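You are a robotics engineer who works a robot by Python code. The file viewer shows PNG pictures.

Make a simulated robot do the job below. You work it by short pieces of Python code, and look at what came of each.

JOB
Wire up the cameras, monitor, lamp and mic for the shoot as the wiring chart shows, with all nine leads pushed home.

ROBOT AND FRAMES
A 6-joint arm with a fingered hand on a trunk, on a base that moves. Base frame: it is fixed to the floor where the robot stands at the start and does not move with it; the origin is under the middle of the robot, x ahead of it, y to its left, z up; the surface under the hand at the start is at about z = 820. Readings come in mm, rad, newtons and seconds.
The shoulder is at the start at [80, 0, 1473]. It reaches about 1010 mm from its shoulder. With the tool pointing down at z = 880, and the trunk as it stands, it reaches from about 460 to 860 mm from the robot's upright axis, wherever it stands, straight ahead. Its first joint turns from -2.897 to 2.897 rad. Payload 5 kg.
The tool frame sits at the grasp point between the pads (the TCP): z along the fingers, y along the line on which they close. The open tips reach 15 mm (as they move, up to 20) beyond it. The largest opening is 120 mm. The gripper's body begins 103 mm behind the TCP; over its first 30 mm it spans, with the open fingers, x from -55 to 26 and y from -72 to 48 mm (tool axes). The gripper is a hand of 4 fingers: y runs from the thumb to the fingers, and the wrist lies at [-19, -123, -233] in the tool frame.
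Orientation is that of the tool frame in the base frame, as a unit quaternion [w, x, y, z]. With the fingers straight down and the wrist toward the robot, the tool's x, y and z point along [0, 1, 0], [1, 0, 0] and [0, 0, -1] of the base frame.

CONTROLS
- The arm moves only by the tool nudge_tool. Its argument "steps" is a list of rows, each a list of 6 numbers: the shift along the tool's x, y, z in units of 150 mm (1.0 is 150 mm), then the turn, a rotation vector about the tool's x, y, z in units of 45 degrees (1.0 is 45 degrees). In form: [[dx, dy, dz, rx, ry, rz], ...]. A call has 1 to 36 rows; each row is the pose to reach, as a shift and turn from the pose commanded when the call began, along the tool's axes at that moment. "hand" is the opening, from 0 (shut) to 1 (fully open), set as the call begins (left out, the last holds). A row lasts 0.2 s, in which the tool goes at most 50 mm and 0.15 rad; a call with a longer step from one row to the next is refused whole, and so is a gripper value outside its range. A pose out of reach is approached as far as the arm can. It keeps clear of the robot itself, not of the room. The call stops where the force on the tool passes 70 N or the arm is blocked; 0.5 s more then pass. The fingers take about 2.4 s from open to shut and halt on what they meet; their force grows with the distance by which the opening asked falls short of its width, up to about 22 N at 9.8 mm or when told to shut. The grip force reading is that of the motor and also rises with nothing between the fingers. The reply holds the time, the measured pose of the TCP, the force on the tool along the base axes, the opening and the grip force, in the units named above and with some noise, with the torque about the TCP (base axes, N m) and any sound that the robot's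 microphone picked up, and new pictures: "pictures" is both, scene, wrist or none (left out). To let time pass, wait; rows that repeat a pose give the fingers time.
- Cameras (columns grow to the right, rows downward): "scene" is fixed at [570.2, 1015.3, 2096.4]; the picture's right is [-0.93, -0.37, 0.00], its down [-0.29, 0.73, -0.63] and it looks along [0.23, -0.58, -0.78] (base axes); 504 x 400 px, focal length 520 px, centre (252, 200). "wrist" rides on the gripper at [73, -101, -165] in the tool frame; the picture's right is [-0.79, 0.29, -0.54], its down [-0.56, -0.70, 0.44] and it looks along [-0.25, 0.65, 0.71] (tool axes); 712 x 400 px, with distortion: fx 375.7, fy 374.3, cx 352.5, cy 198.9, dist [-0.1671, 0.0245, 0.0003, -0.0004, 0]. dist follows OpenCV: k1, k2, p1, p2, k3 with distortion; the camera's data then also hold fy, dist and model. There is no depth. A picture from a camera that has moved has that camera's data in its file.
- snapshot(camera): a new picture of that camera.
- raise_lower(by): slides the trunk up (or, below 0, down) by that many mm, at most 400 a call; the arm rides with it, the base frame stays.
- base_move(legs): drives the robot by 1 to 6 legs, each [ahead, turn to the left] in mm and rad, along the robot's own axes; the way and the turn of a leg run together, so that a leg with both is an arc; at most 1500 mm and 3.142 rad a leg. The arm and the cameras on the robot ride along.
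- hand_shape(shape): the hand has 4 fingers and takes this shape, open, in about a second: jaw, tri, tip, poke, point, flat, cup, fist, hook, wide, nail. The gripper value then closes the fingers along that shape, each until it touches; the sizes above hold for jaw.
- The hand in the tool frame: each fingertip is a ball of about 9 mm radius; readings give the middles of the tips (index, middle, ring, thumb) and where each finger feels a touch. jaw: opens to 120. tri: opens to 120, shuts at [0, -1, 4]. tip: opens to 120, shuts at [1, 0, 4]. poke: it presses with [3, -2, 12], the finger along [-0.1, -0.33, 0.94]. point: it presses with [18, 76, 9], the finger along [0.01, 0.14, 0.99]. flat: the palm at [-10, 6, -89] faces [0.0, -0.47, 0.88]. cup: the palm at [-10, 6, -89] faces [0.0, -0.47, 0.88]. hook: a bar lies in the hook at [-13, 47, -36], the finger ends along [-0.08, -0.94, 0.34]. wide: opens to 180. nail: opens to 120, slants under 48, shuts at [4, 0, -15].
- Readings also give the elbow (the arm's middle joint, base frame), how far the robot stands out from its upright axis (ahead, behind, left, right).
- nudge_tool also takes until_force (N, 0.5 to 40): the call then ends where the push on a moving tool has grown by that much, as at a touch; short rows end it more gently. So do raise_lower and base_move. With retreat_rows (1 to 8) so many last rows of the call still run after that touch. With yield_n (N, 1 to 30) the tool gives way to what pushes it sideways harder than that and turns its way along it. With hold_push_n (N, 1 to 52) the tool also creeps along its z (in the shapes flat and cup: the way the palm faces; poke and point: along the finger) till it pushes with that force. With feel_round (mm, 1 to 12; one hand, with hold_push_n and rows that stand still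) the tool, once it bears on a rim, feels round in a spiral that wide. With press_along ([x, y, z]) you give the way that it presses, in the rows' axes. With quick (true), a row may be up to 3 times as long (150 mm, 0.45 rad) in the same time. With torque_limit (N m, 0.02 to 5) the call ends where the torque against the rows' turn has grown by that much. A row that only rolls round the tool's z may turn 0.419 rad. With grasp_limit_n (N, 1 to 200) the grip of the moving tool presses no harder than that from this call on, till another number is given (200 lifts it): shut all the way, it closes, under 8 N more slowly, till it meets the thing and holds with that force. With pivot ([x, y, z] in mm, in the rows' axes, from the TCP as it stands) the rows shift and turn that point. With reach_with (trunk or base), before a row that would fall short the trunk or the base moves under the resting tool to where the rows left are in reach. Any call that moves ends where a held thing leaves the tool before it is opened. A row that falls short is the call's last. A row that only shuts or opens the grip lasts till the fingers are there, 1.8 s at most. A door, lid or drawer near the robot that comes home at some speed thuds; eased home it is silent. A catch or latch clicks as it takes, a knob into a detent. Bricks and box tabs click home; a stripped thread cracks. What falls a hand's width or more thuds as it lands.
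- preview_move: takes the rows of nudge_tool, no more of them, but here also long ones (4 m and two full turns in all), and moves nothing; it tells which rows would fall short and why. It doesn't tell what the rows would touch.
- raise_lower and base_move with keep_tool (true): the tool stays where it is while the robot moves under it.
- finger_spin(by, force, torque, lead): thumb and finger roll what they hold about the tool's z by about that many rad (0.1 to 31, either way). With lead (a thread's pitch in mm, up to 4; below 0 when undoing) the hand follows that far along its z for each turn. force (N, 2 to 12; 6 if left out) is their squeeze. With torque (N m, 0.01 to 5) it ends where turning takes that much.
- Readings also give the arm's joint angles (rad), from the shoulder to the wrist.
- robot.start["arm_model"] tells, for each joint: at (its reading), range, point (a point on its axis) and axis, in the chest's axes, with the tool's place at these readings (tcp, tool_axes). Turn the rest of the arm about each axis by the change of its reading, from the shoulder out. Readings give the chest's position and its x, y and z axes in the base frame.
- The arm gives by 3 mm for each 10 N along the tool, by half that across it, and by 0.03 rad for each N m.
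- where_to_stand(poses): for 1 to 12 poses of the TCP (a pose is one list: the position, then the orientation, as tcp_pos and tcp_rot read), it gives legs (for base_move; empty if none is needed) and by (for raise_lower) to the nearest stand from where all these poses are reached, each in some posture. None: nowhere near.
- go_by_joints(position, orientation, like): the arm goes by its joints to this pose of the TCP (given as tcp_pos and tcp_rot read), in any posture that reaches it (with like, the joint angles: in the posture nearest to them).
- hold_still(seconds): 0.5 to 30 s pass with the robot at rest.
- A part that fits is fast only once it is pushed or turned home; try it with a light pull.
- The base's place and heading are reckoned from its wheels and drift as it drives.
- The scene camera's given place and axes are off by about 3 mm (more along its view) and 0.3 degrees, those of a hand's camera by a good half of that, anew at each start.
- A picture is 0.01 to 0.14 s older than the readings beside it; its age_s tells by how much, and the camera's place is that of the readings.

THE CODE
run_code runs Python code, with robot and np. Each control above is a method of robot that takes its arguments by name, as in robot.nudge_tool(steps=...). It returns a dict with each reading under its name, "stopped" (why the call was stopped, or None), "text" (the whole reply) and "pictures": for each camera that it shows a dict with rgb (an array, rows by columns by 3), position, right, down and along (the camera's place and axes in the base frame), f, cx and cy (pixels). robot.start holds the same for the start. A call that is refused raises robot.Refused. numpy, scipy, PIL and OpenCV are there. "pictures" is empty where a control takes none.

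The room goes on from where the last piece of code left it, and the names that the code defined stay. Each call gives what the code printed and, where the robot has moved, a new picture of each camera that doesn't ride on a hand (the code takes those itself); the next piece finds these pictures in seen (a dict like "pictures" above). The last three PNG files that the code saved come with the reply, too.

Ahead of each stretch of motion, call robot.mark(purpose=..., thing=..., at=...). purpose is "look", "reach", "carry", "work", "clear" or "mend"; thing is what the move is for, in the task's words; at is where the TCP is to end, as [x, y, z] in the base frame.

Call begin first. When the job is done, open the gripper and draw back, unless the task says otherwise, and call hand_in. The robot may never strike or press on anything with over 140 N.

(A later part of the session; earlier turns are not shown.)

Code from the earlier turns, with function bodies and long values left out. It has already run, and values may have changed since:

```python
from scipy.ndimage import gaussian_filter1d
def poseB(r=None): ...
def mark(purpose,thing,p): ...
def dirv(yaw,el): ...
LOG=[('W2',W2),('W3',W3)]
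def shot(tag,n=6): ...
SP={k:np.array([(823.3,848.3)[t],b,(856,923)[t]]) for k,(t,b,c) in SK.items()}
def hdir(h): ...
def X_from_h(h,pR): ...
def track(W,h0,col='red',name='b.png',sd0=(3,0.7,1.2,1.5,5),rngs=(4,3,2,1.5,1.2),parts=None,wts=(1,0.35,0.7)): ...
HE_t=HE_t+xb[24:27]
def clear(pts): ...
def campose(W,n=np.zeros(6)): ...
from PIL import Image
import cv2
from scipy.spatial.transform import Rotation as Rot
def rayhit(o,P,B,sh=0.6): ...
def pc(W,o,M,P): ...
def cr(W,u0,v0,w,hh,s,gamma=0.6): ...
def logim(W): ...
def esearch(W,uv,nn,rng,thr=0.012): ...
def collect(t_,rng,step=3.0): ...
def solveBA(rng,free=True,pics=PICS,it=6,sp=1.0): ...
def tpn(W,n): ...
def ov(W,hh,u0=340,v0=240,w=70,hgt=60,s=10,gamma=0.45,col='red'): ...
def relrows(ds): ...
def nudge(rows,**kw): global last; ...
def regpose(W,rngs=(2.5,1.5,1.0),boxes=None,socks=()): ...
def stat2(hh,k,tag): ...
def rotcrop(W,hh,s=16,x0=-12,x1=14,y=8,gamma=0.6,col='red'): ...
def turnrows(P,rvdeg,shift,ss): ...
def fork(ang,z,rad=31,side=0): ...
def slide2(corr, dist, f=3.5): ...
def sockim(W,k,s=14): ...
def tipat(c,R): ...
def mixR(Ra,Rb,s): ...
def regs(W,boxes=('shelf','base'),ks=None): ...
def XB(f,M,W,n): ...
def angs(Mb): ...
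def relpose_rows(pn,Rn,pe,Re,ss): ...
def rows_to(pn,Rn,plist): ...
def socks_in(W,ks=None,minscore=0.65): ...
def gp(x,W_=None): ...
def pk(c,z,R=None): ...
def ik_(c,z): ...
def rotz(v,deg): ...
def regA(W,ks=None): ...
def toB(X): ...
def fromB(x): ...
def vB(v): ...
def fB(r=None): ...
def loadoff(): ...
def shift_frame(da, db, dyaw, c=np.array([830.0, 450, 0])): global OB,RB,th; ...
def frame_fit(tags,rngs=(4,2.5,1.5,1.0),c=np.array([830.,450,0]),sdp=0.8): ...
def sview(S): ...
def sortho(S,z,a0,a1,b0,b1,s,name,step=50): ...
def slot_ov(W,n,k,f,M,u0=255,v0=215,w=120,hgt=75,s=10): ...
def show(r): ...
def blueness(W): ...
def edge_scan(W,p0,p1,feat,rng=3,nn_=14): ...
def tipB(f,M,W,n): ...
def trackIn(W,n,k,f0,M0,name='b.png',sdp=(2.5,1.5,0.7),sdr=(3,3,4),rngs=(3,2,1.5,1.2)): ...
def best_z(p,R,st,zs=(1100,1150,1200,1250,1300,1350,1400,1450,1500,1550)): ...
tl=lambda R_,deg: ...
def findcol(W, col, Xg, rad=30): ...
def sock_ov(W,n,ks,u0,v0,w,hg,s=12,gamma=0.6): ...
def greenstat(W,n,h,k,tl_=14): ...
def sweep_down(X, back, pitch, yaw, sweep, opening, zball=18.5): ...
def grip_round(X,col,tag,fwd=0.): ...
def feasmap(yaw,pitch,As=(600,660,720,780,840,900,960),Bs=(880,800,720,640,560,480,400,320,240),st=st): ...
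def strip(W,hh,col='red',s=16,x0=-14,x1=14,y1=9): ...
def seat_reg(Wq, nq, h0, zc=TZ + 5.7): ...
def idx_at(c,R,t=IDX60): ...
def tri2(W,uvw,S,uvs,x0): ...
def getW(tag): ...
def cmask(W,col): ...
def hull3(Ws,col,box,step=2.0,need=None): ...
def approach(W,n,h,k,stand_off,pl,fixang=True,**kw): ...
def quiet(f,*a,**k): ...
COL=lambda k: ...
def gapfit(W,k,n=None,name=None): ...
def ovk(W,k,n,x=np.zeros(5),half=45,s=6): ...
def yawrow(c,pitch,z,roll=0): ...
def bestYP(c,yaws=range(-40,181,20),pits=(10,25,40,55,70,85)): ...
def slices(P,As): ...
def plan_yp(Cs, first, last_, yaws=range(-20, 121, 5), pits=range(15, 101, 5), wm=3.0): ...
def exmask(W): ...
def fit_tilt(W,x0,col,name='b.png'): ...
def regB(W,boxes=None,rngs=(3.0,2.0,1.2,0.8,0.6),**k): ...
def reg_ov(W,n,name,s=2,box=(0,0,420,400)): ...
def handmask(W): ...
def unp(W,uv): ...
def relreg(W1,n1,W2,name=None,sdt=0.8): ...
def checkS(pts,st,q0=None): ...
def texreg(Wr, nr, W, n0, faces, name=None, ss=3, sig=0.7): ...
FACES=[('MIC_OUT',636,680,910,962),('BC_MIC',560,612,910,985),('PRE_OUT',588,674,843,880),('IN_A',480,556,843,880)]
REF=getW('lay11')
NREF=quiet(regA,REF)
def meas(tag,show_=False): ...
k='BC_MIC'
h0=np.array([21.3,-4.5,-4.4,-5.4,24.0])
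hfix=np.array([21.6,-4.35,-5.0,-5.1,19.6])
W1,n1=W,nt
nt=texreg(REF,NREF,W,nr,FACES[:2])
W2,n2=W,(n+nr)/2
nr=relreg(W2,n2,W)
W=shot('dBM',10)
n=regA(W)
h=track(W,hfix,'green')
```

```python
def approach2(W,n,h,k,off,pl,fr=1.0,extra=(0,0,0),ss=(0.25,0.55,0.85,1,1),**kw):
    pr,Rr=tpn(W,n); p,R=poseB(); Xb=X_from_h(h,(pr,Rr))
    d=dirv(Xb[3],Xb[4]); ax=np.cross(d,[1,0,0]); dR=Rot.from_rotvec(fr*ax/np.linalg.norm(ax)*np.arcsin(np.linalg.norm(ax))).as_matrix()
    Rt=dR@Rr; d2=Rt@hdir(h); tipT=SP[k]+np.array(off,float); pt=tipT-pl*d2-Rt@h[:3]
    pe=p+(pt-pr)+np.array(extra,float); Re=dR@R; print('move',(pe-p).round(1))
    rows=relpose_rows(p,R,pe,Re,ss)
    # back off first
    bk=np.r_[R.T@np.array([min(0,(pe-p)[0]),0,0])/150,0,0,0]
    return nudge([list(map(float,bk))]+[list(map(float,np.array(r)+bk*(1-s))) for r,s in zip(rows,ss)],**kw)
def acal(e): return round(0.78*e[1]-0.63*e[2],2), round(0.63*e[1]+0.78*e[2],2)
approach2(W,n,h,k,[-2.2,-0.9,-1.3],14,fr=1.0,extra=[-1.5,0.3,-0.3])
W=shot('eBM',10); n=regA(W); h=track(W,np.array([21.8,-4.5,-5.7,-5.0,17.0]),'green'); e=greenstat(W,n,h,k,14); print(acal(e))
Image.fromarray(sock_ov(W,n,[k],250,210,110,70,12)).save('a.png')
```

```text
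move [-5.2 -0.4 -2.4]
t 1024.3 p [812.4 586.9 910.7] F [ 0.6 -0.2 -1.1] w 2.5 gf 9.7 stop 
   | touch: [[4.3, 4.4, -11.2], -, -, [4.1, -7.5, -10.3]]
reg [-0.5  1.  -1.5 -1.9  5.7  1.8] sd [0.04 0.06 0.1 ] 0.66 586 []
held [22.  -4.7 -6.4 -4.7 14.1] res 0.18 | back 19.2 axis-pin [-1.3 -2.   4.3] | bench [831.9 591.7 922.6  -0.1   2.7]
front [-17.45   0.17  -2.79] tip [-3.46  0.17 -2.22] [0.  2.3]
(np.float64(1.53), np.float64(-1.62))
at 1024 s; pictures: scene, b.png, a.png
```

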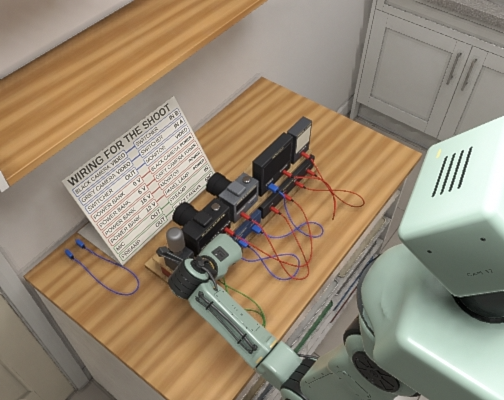

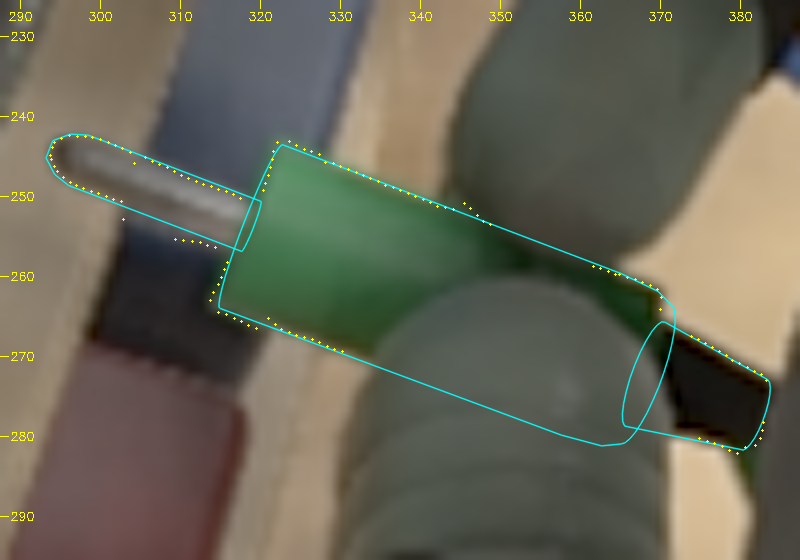

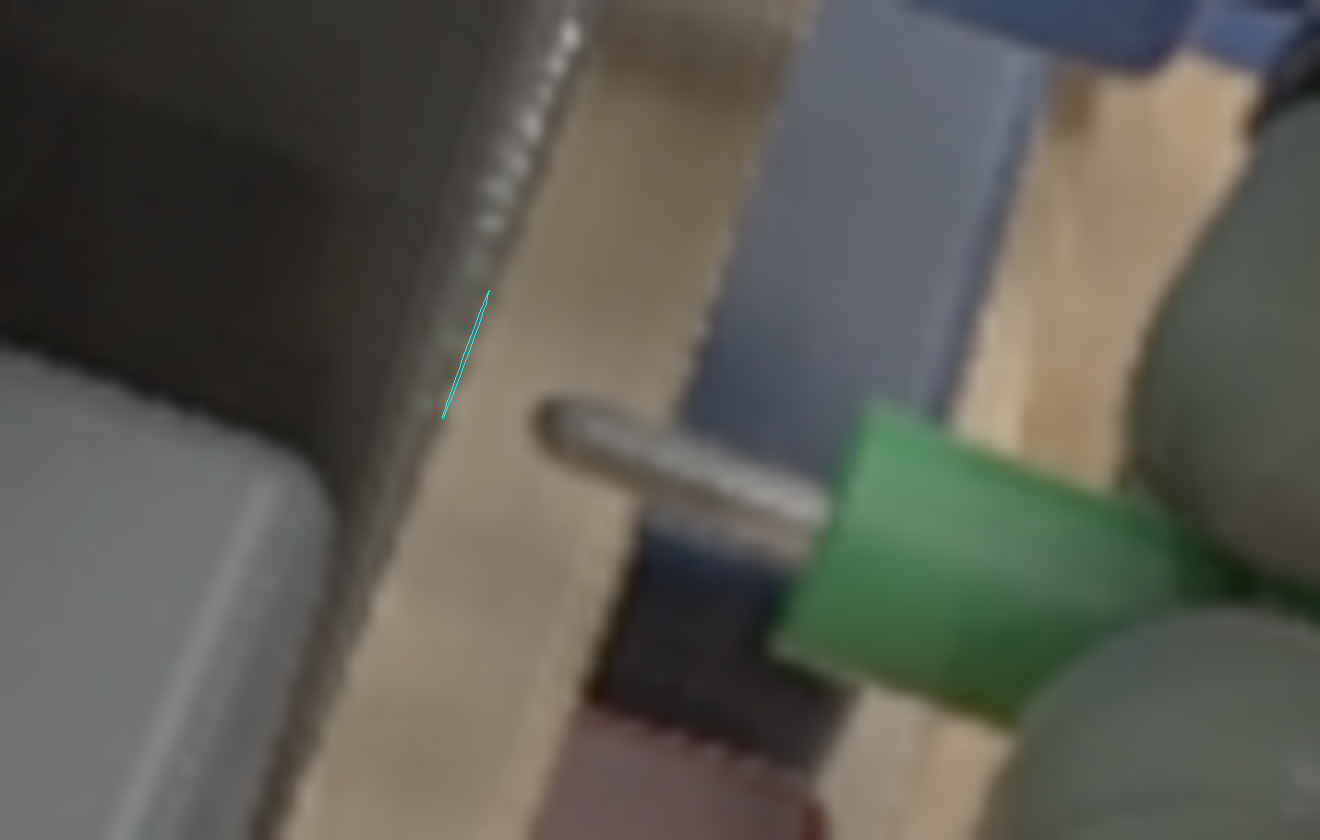

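```python
hfix=h.copy()
nudge(relrows([[0.8,-0.4,0.3],[1.8,-0.6,0.45],[2.0,-0.6,0.45]]),hand=0,grasp_limit_n=16)
W=shot('fBM',10); n=regA(W); h=track(W,hfix,'green'); e=greenstat(W,n,h,k,14); print(acal(e))
Image.fromarray(sock_ov(W,n,[k],250,210,110,70,12)).save('a.png')
p,R=poseB(); clear([(p+[16,0,0],R)])
```

```text
t 1024.9 p [814.5 586.5 911.2] F [-0.9  0.  -0.3] w 2.5 gf 10.2 stop 
   | touch: [[3.3, 4.0, -10.8], -, -, [4.4, -7.1, -10.5]]
reg [-0.3  0.  -1.1 -2.8 10.5  1.3] sd [0.04 0.06 0.1 ] 0.67 502 []
held [22.  -4.7 -6.5 -4.7 13.8] res 0.14 | back 18.8 axis-pin [-1.2 -2.4  4.2] | bench [834.1 591.4 923.2  -0.    3. ]
front [-15.02  -1.1   -1.84] tip [-1.04 -1.09 -1.24] [0.  2.4]
(np.float64(-0.07), np.float64(-1.66))
clearance cam, wrist, body [55. 90. 20.] at rows [0 0 0]
at 1025 s; pictures: scene, b.png, a.png
```

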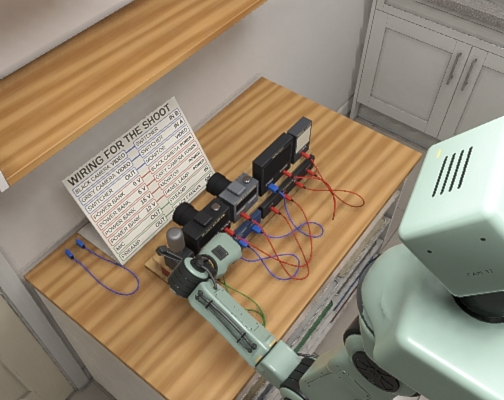

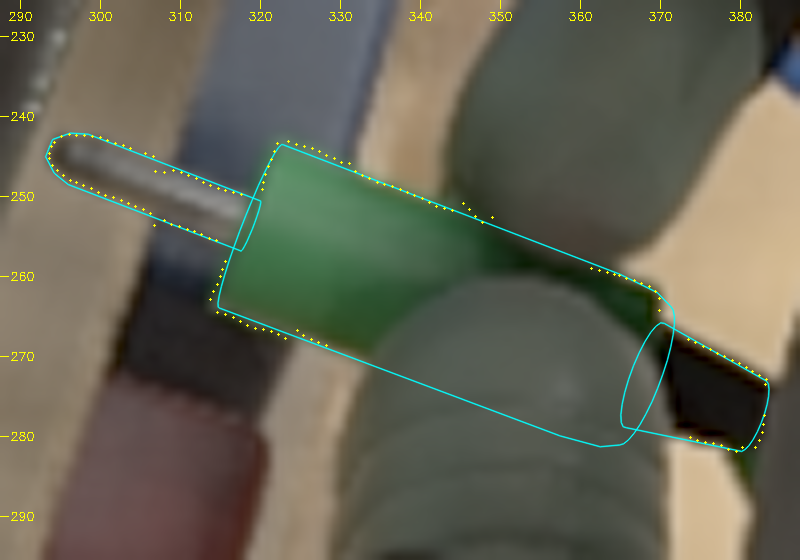

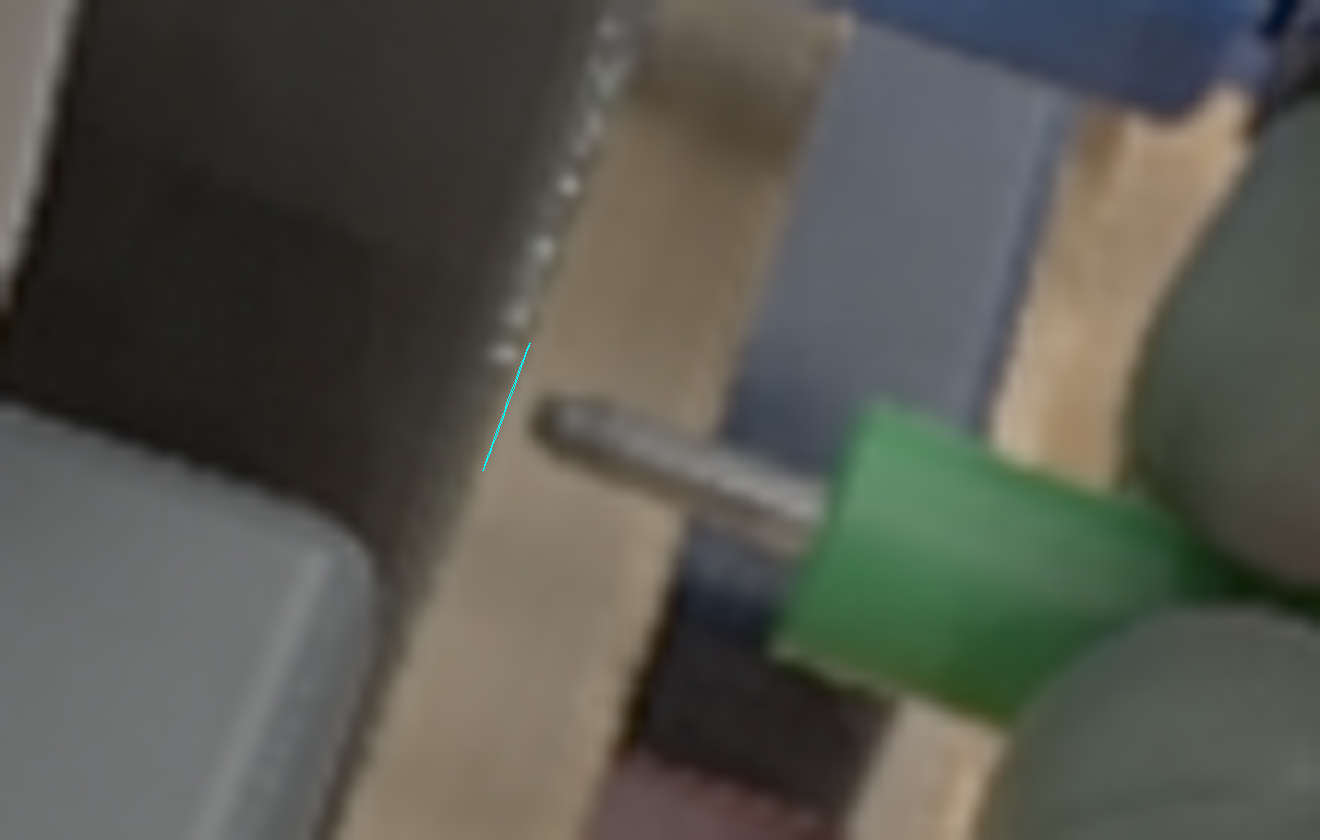

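```python
tags=[t for t,w in LOG]
def row(t,k_=None,h0_=None,col='green'):
    w=getW(t); r=w['r']; ft=np.array(r['fingertips']); tc=r.get('touch')
    s=f"{t} w{r['width']} gf{r['finger_force']} idx{ft[0]} th{ft[3]} "
    try: s+=f"touchmid {((np.array(tc[0])+np.array(tc[3]))/2).round(1)} dx {round(tc[0][0]-tc[3][0],1)}"
    except Exception as e: s+=str(tc)
    print(s)
for t in ['gG2b','aPO','bPO','cPO','dPO','ePO','fPO','gPO','hPO','iPO','jPO','kPO','lPO','gG2t','aBM','bBM','cBM','dBM','eBM','fBM']: row(t)
print(tags[-260:-75])
```

```text
gG2b w5.2 gf15.0 idx[  4.9  10.8 -15.3] th[  2.8 -12.5 -17.1] touchmid [  4.6  -1.5 -11.1] dx -0.3
aPO w4.8 gf14.8 idx[  4.9  10.8 -15.3] th[  2.8 -12.5 -17.1] touchmid [  4.1  -1.2 -11. ] dx -1.4
bPO w3.3 gf15.2 idx[  5.9   9.6 -13.6] th[  2.8 -12.5 -17.1] touchmid [  5.2  -2.  -10.8] dx 1.0
cPO w3.0 gf15.1 idx[  5.9   9.6 -13.6] th[  2.3 -12.3 -16.6] touchmid [  3.2  -1.8 -11.4] dx 0.5
dPO w2.9 gf14.6 idx[  5.9   9.6 -13.6] th[  2.3 -12.3 -16.6] touchmid [  2.8  -1.8 -11.6] dx 0.5
ePO w2.9 gf14.8 idx[  5.9   9.6 -13.6] th[  2.3 -12.3 -16.6] touchmid [  2.8  -1.2 -11.8] dx -0.1
fPO w2.9 gf14.8 idx[  5.9   9.6 -13.6] th[  2.3 -12.3 -16.6] touchmid [  3.5  -1.5 -11.6] dx 0.8
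gPO w2.9 gf15.2 idx[  5.9   9.6 -13.6] th[  2.3 -12.3 -16.6] touchmid [  3.   -2.  -10.5] dx -0.9
hPO w2.9 gf15.6 idx[  5.9   9.6 -13.6] th[  2.3 -12.3 -16.6] touchmid [  3.3  -1.2 -11.6] dx 0.4
iPO w2.9 gf15.0 idx[  5.9   9.6 -13.6] th[  2.3 -12.3 -16.6] touchmid [  3.  -1. -12.] dx -0.1
jPO w2.9 gf14.8 idx[  5.9   9.6 -13.6] th[  2.3 -12.3 -16.6] touchmid [  2.8  -1.2 -11.6] dx 0.8
kPO w2.6 gf14.7 idx[  5.9   9.6 -13.6] th[  2.3 -12.3 -16.6] touchmid [  3.4  -1.2 -11.4] dx 0.9
lPO w1.6 gf19.8 idx[  5.1   9.5 -12.7] th[ -1.4 -12.4 -17.1] touchmid [ 0.6 -0.4 -9. ] dx 2.9
gG2t w5.0 gf15.2 idx[  6.5   8.7 -15.5] th[  3.1 -14.9 -17.2] touchmid [  4.2  -2.3 -12.6] dx 1.1
aBM w3.4 gf15.3 idx[  6.8   9.2 -14.2] th[  2.9 -13.6 -17.5] touchmid [  4.3  -1.8 -12.7] dx -0.4
bBM w3.3 gf14.5 idx[  6.8   9.2 -14.2] th[  2.9 -13.6 -17.5] touchmid [  4.2  -1.  -12.2] dx -0.5
cBM w3.3 gf14.9 idx[  6.8   9.2 -14.2] th[  2.9 -13.6 -17.5] touchmid [  4.3  -1.5 -12. ] dx -1.4
dBM w2.9 gf15.0 idx[  6.8   9.2 -14.2] th[  2.9 -13.6 -17.5] touchmid [  5.6  -1.8 -10.6] dx -4.2
eBM w2.5 gf9.7 idx[  5.   10.7 -13.7] th[  4.3 -14.6 -17.1] touchmid [  4.2  -1.5 -10.8] dx 0.2
fBM w2.5 gf10.2 idx[  5.   10.7 -13.7] th[  5.1 -13.9 -16.6] touchmid [  3.8  -1.5 -10.6] dx -1.1
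['W56b', 'W57', 'W58', 'W59', 'W60', 'W60b', 'W61', 'W62', 'W63', 'W64', 'W65', 'W66', 'W67', 'W68', 'W69', 'W70', 'W71', 'W72', 'W73', 'W74', 'W75', 'W76', 'W77', 'W78', 'W78b', 'W79', 'W80', 'W81', 'W82', 'W83', 'W84', 'W85', 'W86', 'W87', 'W88', 'W89', 'W90', 'W91', 'W92', 'W93', 'W94', 'W95', 'W96', 'W97', 'W98', 'W99', 'W99b', 'W100', 'W101', 'W102', 'W103', 'W103b', 'W104', 'W105', 'W106', 'W107', 'W108', 'W109', 'W110', 'W111', 'W112', 'W113', 'W114', 'W115', 'W116', 'W117', 'W118', 'W119', 'W120', 'W121', 'W122', 'cur', 'W123', 'W124', 'W125', 'W126', 'W127', 'W128', 'W129', 'W130', 'W131', 'W132', 'W133', 'W134', 'W135', 'W136', 'W137', 'W138', 'W139', 'W140', 'W141', 'W142', 'W143', 'W144', 'W145', 'W146', 'W147', 'W148', 'W149', 'W150', 'W151', 'W152', 'W153', 'W154', 'W155', 'W156', 'W157', 'W158', 'W159', 'W160', 'W161', 'W162', 'W163', 'W164', 'W165', 'W166', 'W167', 'W168', 'W169', 'W170', 'W171', 'W172', 'W173', 'W174', 'W175', 'W176', 'W177', 'W178', 'W179', 'W180', 'W181', 'W182', 'W183', 'W184', 'W185', 'W186', 'W187', 'W188', 'W189', 'W190', 'W191', 'W192', 'W193', 'W194', 'W195', 'W196', 'W197', 'W198', 'W199', 'W200', 'W201', 'W202', 'W203', 'W204', 'W205', 'W206', 'W207', 'W208', 'W209', 'W210', 'W211', 'W212', 'W213', 'W214', 'W215', 'W216', 'W217', 'W218', 'W219', 'W220', 'W221', 'W222', 'W223', 'relGC', 'bight', 'drag', 'drag2', 'ring', 'ring2', 'ring3', 'ring4', 'ring5', 'lay1', 'lay2', 'lay3']
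at 1025 s; pictures: none, as the robot has not moved
```

```python
EXCOL=[]
def tiptool(h,pl=14): return h[:3]+pl*hdir(h)
Wb=getW('gG2b'); nb=quiet(regA,Wb)
try: nb=quiet(texreg,REF,NREF,Wb,nb,FACES[:3])
except Exception as e: print(e)
hb=quiet(track,Wb,np.array([19.7,-3.1,-2.5,-4.5,25.9]),'green'); hb2=seat_reg(Wb,nb,hb); print('bench',hb.round(2),hb2.round(2),tiptool(hb2).round(2))
for t in ['aPO','bPO','cPO','ePO','gPO','iPO','jPO','kPO','lPO']:
    w=getW(t); nn=quiet(regA,w); nt_=quiet(texreg,REF,NREF,w,nn,FACES[:3]); hh=quiet(track,w,hb2,'green'); p,R=tpn(w,nt_)
    e=quiet(greenstat,w,nt_,hh,'PRE_OUT',14); e2=quiet(greenstat,w,nn,hh,'PRE_OUT',14)
    print(t,hh.round(1),'tip tool',tiptool(hh).round(2),'err tex',e.round(2),'along',round(0.31*e[1]+0.95*e[2],2),'across',round(0.95*e[1]-0.31*e[2],2),'| regA',e2.round(2))
```

```text
bench [20.62 -2.94 -4.14 -4.26 25.8 ] [20.56 -2.82 -3.94 -5.   24.6 ] [33.24 -4.04  1.86]
aPO [20.6 -2.3 -3.6 -3.7 23.3] tip tool [33.41 -3.22  1.94] err tex [-16.28   0.73  -1.92] along -1.6 across 1.29 | regA [-16.13   0.87  -2.39]
bPO [20.7 -3.7 -3.8 -4.9 23.3] tip tool [33.51 -4.86  1.67] err tex [-4.42  1.11  2.66] along 2.87 across 0.23 | regA [-4.23  1.11  2.13]
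cPO [20.1 -3.7 -3.6 -5.1 24.7] tip tool [32.77 -4.96  2.21] err tex [0.07 1.36 2.17] along 2.48 across 0.62 | regA [0.24 1.37 1.58]
ePO [20.2 -3.8 -3.7 -5.1 25. ] tip tool [32.81 -5.08  2.22] err tex [0.05 1.19 2.88] along 3.1 across 0.24 | regA [0.2  1.22 2.28]
gPO [20.  -3.7 -3.5 -5.1 24.4] tip tool [32.71 -4.91  2.24] err tex [-1.44  0.3   5.29] along 5.11 across -1.36 | regA [-1.27  0.41  4.72]
iPO [20.2 -4.  -3.8 -5.1 24.5] tip tool [32.86 -5.26  1.94] err tex [-0.02  1.98  3.94] along 4.35 across 0.66 | regA [0.2  1.88 3.33]
jPO [20.1 -3.8 -3.8 -5.1 24. ] tip tool [32.88 -5.06  1.86] err tex [-1.37  0.55  1.68] along 1.77 across -0.0 | regA [-1.21  0.71  1.15]
kPO [20.3 -4.1 -3.7 -5.1 24.9] tip tool [32.94 -5.36  2.15] err tex [5.12 0.09 0.56] along 0.57 across -0.09 | regA [5.19 0.36 0.04]
lPO [19.1 -3.  -0.2 -5.5 36.1] tip tool [30.37 -4.35  8.06] err tex [15.87  0.63 -5.79] along -5.31 across 2.4 | regA [16.02  0.74 -6.55]
at 1025 s; pictures: b.png
```

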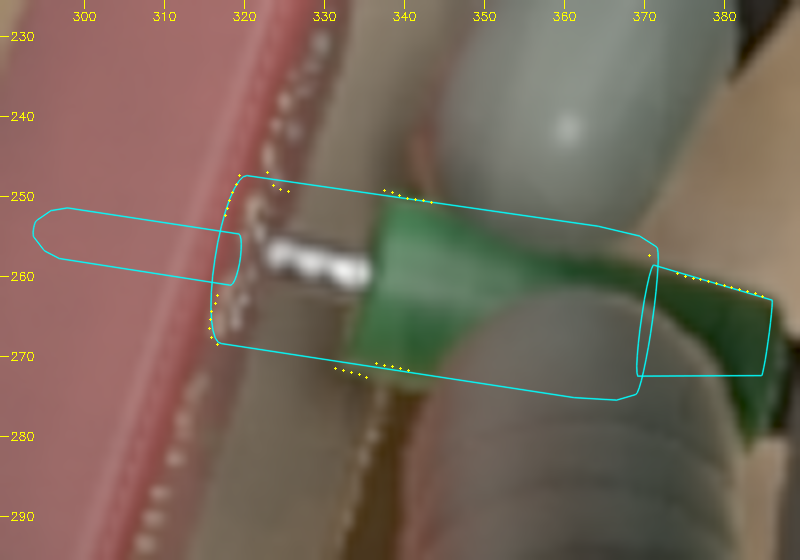

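```python
for t in ['aBM','bBM','cBM','dBM','eBM','fBM']:
    w=getW(t); nn=quiet(regA,w)
    for sd in [(3,0.7,1.2,1.5,5),(3,1.5,2,4,10)]:
        hh=quiet(track,w,h0,'green',sd0=sd,rngs=(5,4,3,2,1.5,1.2)); e=quiet(greenstat,w,nn,hh,k,14)
        print(t,hh.round(1),'tip tool',tiptool(hh).round(2),'err',e.round(2),acal(e),nn.round(1))
W=getW('fBM')
ims=[cr(getW(t),305,236,30,34,16,0.7) for t in ['gG2t','aBM','cBM']]; ims2=[cr(getW(t),305,236,30,34,16,0.7) for t in ['dBM','eBM','fBM']]
Image.fromarray(np.concatenate([np.concatenate(ims,1),np.concatenate(ims2,1)],0)).save('a.png')
```

```text
aBM [21.7 -4.5 -5.2 -5.  19.6] tip tool [34.88 -5.67 -0.56] err [-17.01   1.74   0.98] (np.float64(0.74), np.float64(1.86)) [-0.8 -0.5 -2.  -1.5  3.5  0.7]
aBM [21.9 -4.6 -5.4 -5.  19.6] tip tool [35.07 -5.79 -0.67] err [-16.87   1.88   1.14] (np.float64(0.75), np.float64(2.07)) [-0.8 -0.5 -2.  -1.5  3.5  0.7]
bBM [21.9 -4.8 -5.9 -5.3 18.4] tip tool [35.13 -6.05 -1.45] err [-3.12  0.35  2.13] (np.float64(-1.07), np.float64(1.89)) [ 0.1  0.2 -0.6 -3.2  4.7  2.1]
bBM [21.9 -4.7 -5.6 -4.7 19.4] tip tool [35.08 -5.79 -1.01] err [-3.05  0.03  1.75] (np.float64(-1.08), np.float64(1.39)) [ 0.1  0.2 -0.6 -3.2  4.7  2.1]
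cBM [22.1 -4.9 -6.1 -5.3 18.3] tip tool [35.31 -6.2  -1.71] err [-0.89  0.21  0.46] (np.float64(-0.12), np.float64(0.49)) [-1.6 -0.2 -1.2 -1.9  4.1  2.8]
cBM [22.1 -4.8 -5.9 -4.8 19.1] tip tool [35.28 -6.01 -1.38] err [-0.83 -0.03  0.18] (np.float64(-0.13), np.float64(0.12)) [-1.6 -0.2 -1.2 -1.9  4.1  2.8]
dBM [22.1 -5.3 -6.9 -5.3 15.8] tip tool [35.53 -6.57 -3.14] err [0.81 0.87 3.51] (np.float64(-1.53), np.float64(3.28)) [-1.2  1.1 -0.6 -0.1  3.8  2.6]
dBM [22.3 -5.4 -7.1 -5.1 15.9] tip tool [35.71 -6.69 -3.31] err [0.93 1.01 3.71] (np.float64(-1.55), np.float64(3.53)) [-1.2  1.1 -0.6 -0.1  3.8  2.6]
eBM [22.1 -5.  -6.8 -5.  13.6] tip tool [35.64 -6.2  -3.56] err [-3.45  0.62 -1.69] (np.float64(1.55), np.float64(-0.93)) [-0.5  1.  -1.5 -1.9  5.7  1.8]
eBM [22.2 -4.9 -6.6 -3.8 15.6] tip tool [35.6  -5.79 -2.85] err [-3.32  0.09 -2.31] (np.float64(1.53), np.float64(-1.75)) [-0.5  1.  -1.5 -1.9  5.7  1.8]
fBM [22.3 -5.5 -7.6 -5.3 12.8] tip tool [35.94 -6.74 -4.48] err [-0.99 -0.05 -0.04] (np.float64(-0.01), np.float64(-0.06)) [-0.3  0.  -1.1 -2.8 10.5  1.3]
fBM [22.4 -5.5 -7.6 -5.  13.3] tip tool [35.96 -6.67 -4.37] err [-0.94 -0.13 -0.12] (np.float64(-0.03), np.float64(-0.18)) [-0.3  0.  -1.1 -2.8 10.5  1.3]
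at 1025 s; pictures: b.png, a.png
```

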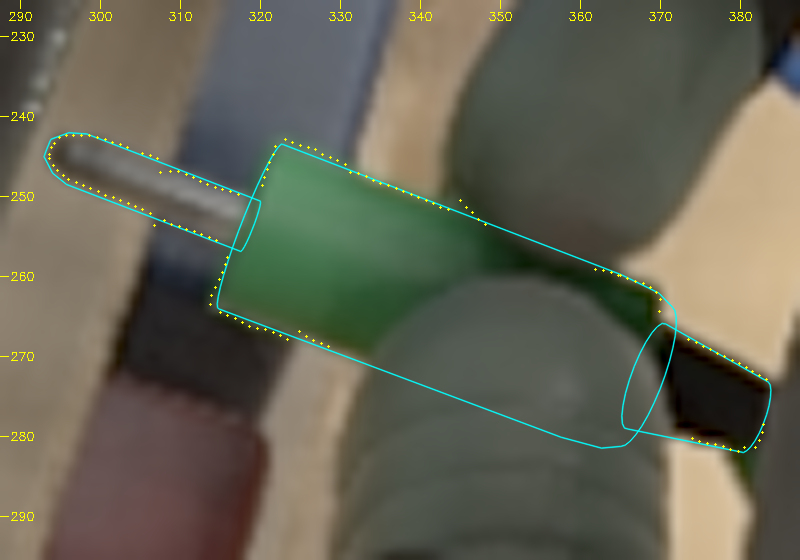

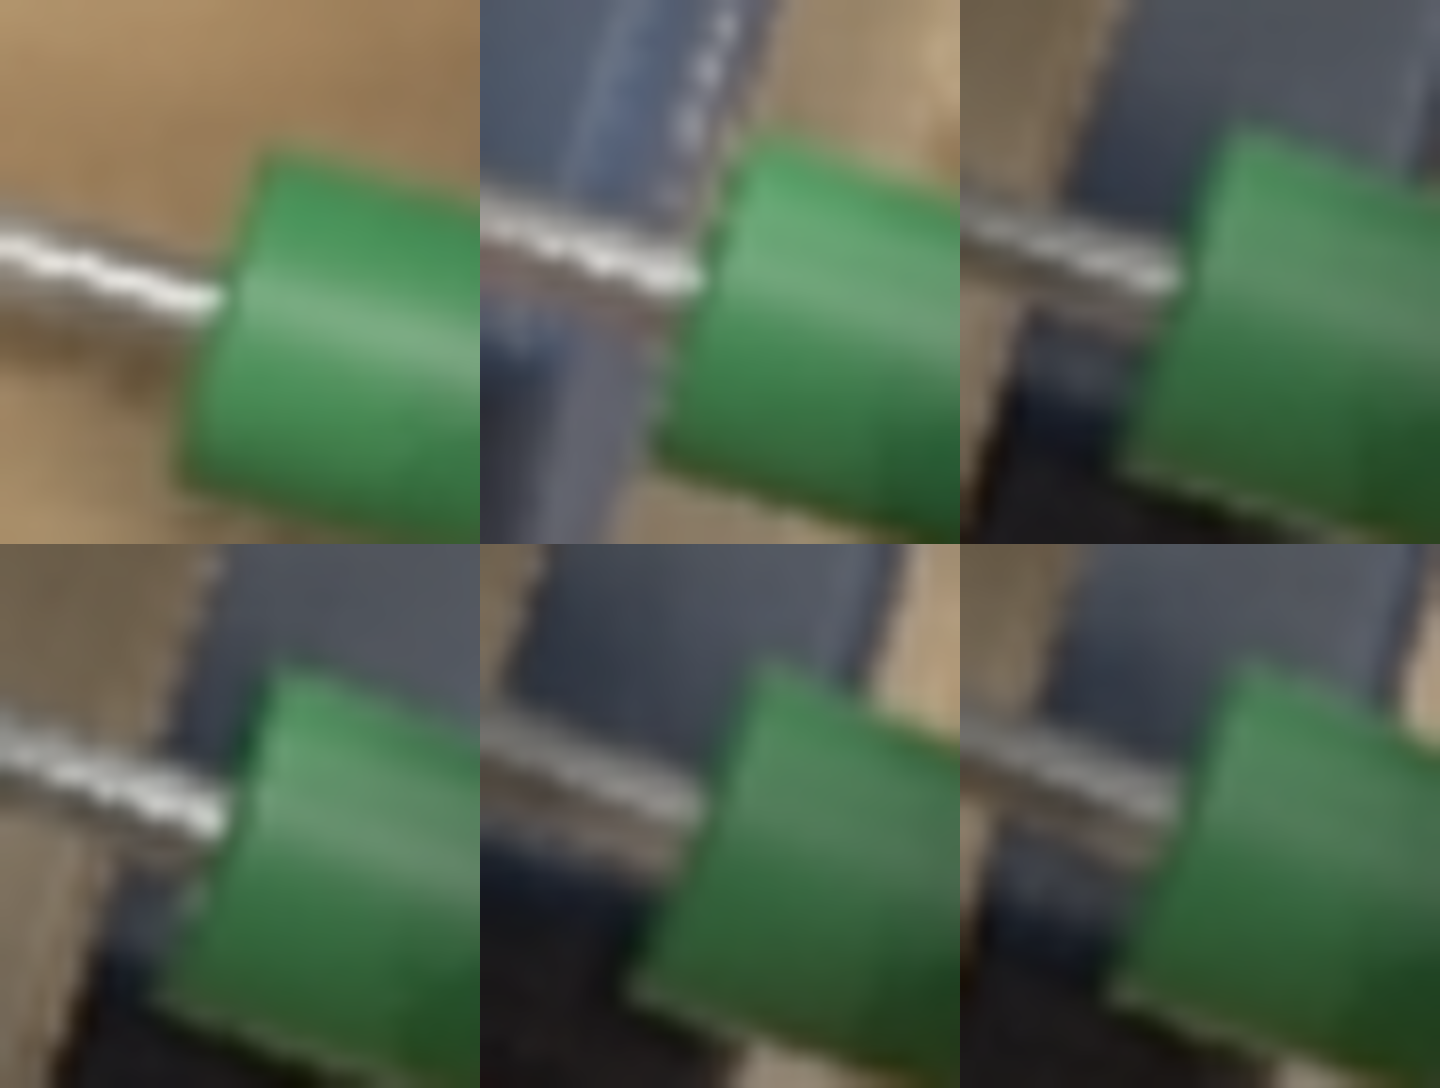

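```python
nudge(relrows([[x,0.15,-0.1] for x in (1,2,3,4,5,6,7)]),until_force=2.2,hand=0,grasp_limit_n=16)
W=shot('gBM',10); n=regA(W); h=track(W,h0,'green',rngs=(5,4,3,2,1.5,1.2)); e=greenstat(W,n,h,k,14); print(acal(e))
Image.fromarray(sock_ov(W,n,[k],250,210,110,70,12)).save('a.png')
```

```text
t 1026.3 p [816.1 586.8 912.2] F [-0.3  0.6 -0.1] w 2.5 gf 12.4 stop stopped in row 4: the force on the
   | touch: [[4.3, 4.1, -10.2], -, -, [4.5, -7.5, -9.0]]
reg [-0.2  0.3 -1.9 -4.4  8.   1.6] sd [0.04 0.06 0.1 ] 0.72 418 []
held [21.7 -5.  -5.8 -4.8 17.6] res 0.2 | back 20.3 axis-pin [-1.4 -2.5  3.6] | bench [835.6 591.7 923.5  -0.5  -0.8]
front [-13.47  -0.49  -2.38] tip [ 0.52 -0.59 -2.69] [-0.4 -1.3]
(np.float64(1.24), np.float64(-2.47))
at 1026 s; pictures: scene, b.png, a.png
```

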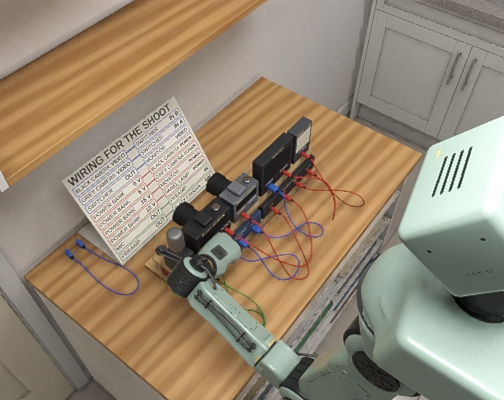

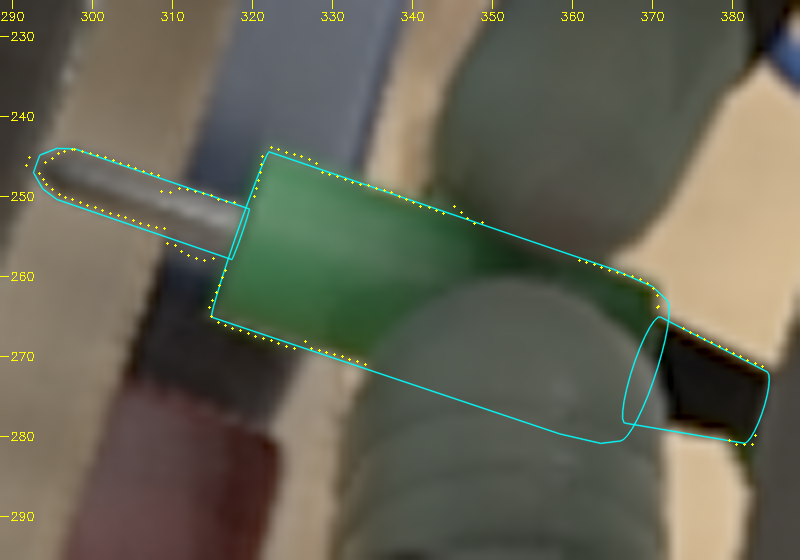

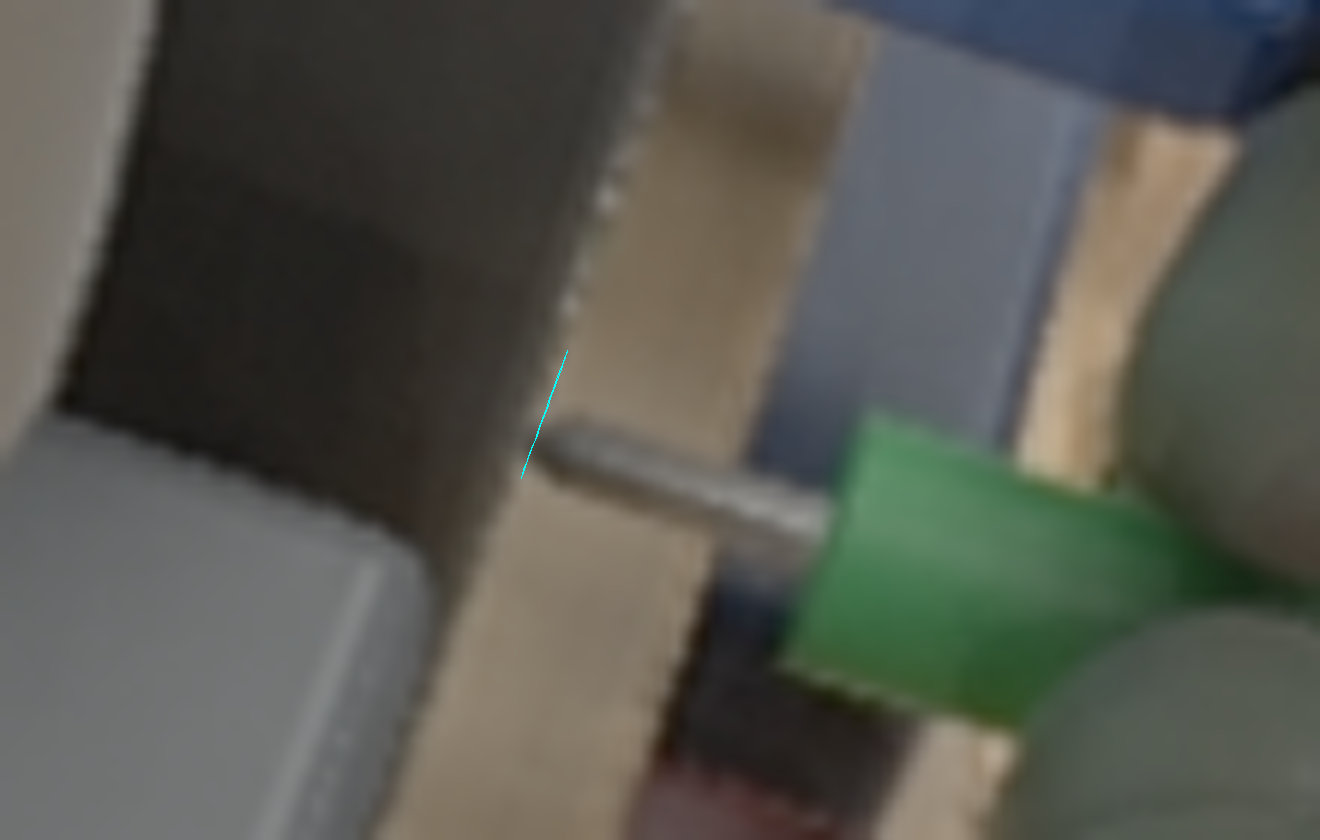

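```python
def orthoW(W,n,z,a0,a1,b0,b1,s):
    aa=a1-(np.arange(int((a1-a0)*s))+.5)/s; bb=b1-(np.arange(int((b1-b0)*s))+.5)/s
    G=np.stack(np.meshgrid(aa,bb,indexing='ij'),-1).reshape(-1,2); o,M=campose(W,n)
    uv=pc(W,o,M,np.c_[G,np.full(len(G),z)]).reshape(len(aa),len(bb),2).astype(np.float32)
    return cv2.remap(W['f32'],uv[...,0],uv[...,1],cv2.INTER_CUBIC),aa,bb
Ns={'aBM':n1}
for t in ['bBM','cBM','dBM','eBM','fBM','gBM']: Ns[t]=quiet(regA,getW(t))
rows_=[]
for t in Ns:
    im,aa,bb=orthoW(getW(t),Ns[t],923.8,828,856,490,680,7); out=[]
    sel=(aa>838)&(aa<846); pr=im[sel].mean(0); r_,g_,b_=pr.T
    for nm,f_,c0 in (('mic',(g_-(r_+b_)/2)/(r_+g_+b_),656.5),('vid',(b_-(r_+g_)/2)/(r_+g_+b_),548.5),('pwr',(r_-(g_+b_)/2)/(r_+g_+b_),504.7)):
        m_=np.abs(bb-c0)<22; x=bb[m_]; y=f_[m_]; d=np.gradient(gaussian_filter1d(y,4)); i1=d.argmax(); i2=d.argmin(); out.append((nm,round(x[i1],2),round(x[i2],2)))
    print(t,out)
    im=(255*(np.clip(im,0,255)/255)**0.6).astype(np.uint8).copy()
    for c0 in (656.5,592.6,548.5,504.7): x=int((680-c0)*7); cv2.line(im,(x,0),(x,40),(0,255,255),1)
    rows_.append(im)
Image.fromarray(np.concatenate(rows_,0)).save('a.png')
Image.fromarray(sock_ov(getW('aBM'),n1,[k],235,200,70,70,14)).save('c.png')
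```

```text
aBM [('mic', np.float64(662.93), np.float64(650.64)), ('vid', np.float64(562.5), np.float64(533.79)), ('pwr', np.float64(513.79), np.float64(494.64))]
code514:12: RuntimeWarning: invalid value encountered in divide
  for nm,f_,c0 in (('mic',(g_-(r_+b_)/2)/(r_+g_+b_),656.5),('vid',(b_-(r_+g_)/2)/(r_+g_+b_),548.5),('pwr',(r_-(g_+b_)/2)/(r_+g_+b_),504.7)):
bBM [('mic', np.float64(678.36), np.float64(678.36)), ('vid', np.float64(562.21), np.float64(534.07)), ('pwr', np.float64(513.5), np.float64(494.79))]
cBM [('mic', np.float64(678.36), np.float64(678.36)), ('vid', np.float64(562.36), np.float64(533.93)), ('pwr', np.float64(513.79), np.float64(511.79))]
dBM [('mic', np.float64(678.36), np.float64(678.36)), ('vid', np.float64(561.07), np.float64(532.64)), ('pwr', np.float64(512.21), np.float64(493.36))]
eBM [('mic', np.float64(678.36), np.float64(678.36)), ('vid', np.float64(562.36), np.float64(533.93)), ('pwr', np.float64(513.93), np.float64(494.5))]
fBM [('mic', np.float64(678.36), np.float64(678.36)), ('vid', np.float64(562.36), np.float64(534.07)), ('pwr', np.float64(513.79), np.float64(494.5))]
gBM [('mic', np.float64(678.36), np.float64(678.36)), ('vid', np.float64(562.36), np.float64(534.07)), ('pwr', np.float64(513.93), np.float64(494.64))]
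at 1026 s; pictures: a.png, c.png
```

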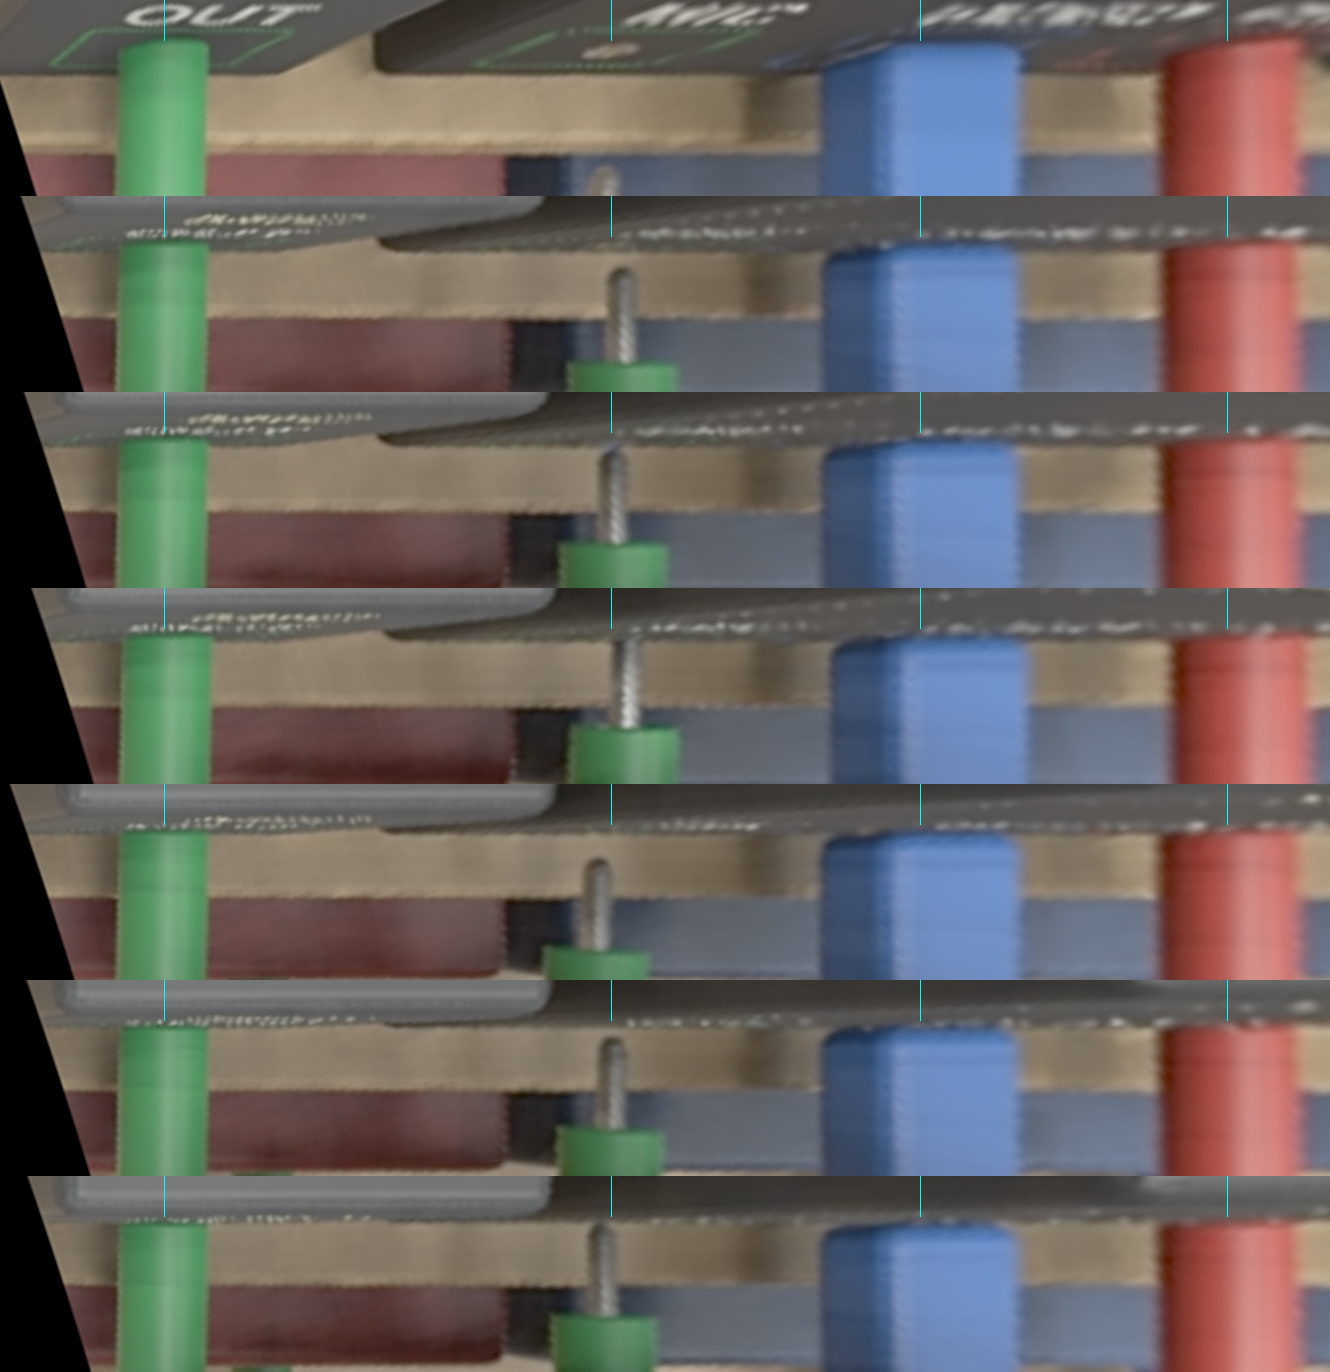

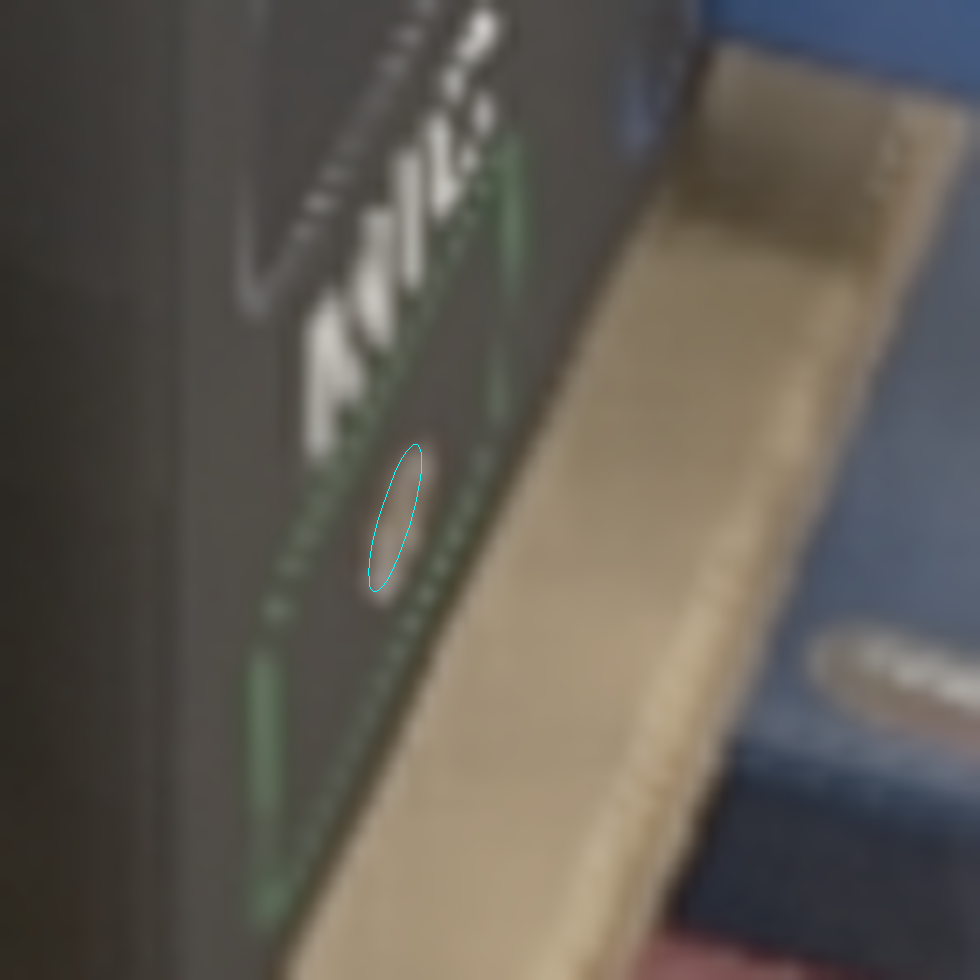

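```python
def yconst(h,y0=-5.82,pl=14):
    o=np.array(HE_t); t=tiptool(h,pl); s=(y0-o[1])/(t[1]-o[1]); return o+s*(t-o)
def tiperr(W,n,h,y0=-5.82):
    p,R=tpn(W,n); e=p+R@yconst(h,y0)-SP[k]; print('tip(yc)',e.round(2),acal(e)); return e
def chk(W,n):
    im,aa,bb=orthoW(W,n,923.8,828,856,490,680,7); sel=(aa>838)&(aa<846); r_,g_,b_=im[sel].mean(0).T+1e-3; out=[]
    for nm,f_,c0,ref in (('mic',(g_-(r_+b_)/2)/(r_+g_+b_),656.5,656.8),('vid',(b_-(r_+g_)/2)/(r_+g_+b_),548.5,548.15)):
        m_=np.abs(bb-c0)<(10 if nm=='mic' else 20); x=bb[m_]; d=np.gradient(gaussian_filter1d(f_[m_],4)); out.append(round((x[d.argmax()]+x[d.argmin()])/2-ref,2))
    print('neighbour check (b)',out); return (255*(np.clip(im,0,255)/255)**0.6).astype(np.uint8)
for t in ['cBM','dBM','fBM','gBM']:
    w=getW(t); tiperr(w,Ns[t],quiet(track,w,h0,'green',rngs=(5,4,3,2,1.5,1.2))); chk(w,Ns[t])
nudge(relrows([[-2.2,0,0],[-2.8,0.7,1.4],[-2.2,1.2,2.4],[-1.6,1.2,2.4],[-1.6,1.2,2.4]]),hand=0,grasp_limit_n=16)
W=shot('hBM',10); n=regA(W); h=track(W,h0,'green',rngs=(5,4,3,2,1.5,1.2)); e=tiperr(W,n,h); Image.fromarray(chk(W,n)).save('a.png')
```

```text
tip(yc) [-0.86 -0.26 -0.12] (np.float64(-0.13), np.float64(-0.26))
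neighbour check (b) [np.float64(-0.16), np.float64(-0.01)]
tip(yc) [ 0.88 -0.06  2.38] (np.float64(-1.55), np.float64(1.81))
neighbour check (b) [np.float64(-0.73), np.float64(-1.29)]
tip(yc) [-0.98 -1.2  -1.42] (np.float64(-0.04), np.float64(-1.86))
neighbour check (b) [np.float64(-0.3), np.float64(0.06)]
tip(yc) [ 0.53 -0.99 -3.19] (np.float64(1.23), np.float64(-3.11))
neighbour check (b) [np.float64(-0.23), np.float64(0.06)]
t 1027.3 p [815.6 586.  912.8] F [-0.3 -0.8 -0.4] w 2.3 gf 7.3 stop 
   | touch: [[4.1, 3.5, -10.9], -, -, [3.9, -6.6, -9.9]]
reg [-1.   0.7 -0.3 -4.7 10.4  1.9] sd [0.04 0.06 0.1 ] 0.66 461 []
held [21.5 -4.8 -5.4 -5.1 17. ] res 0.18 | back 19.0 axis-pin [-1.4 -2.3  3.8] | bench [835.  590.7 923.6  -0.1  -0.2]
tip(yc) [-0.89 -1.33 -1.24] (np.float64(-0.26), np.float64(-1.8))
neighbour check (b) [np.float64(-0.3), np.float64(-0.08)]
at 1027 s; pictures: scene, b.png, a.png
```

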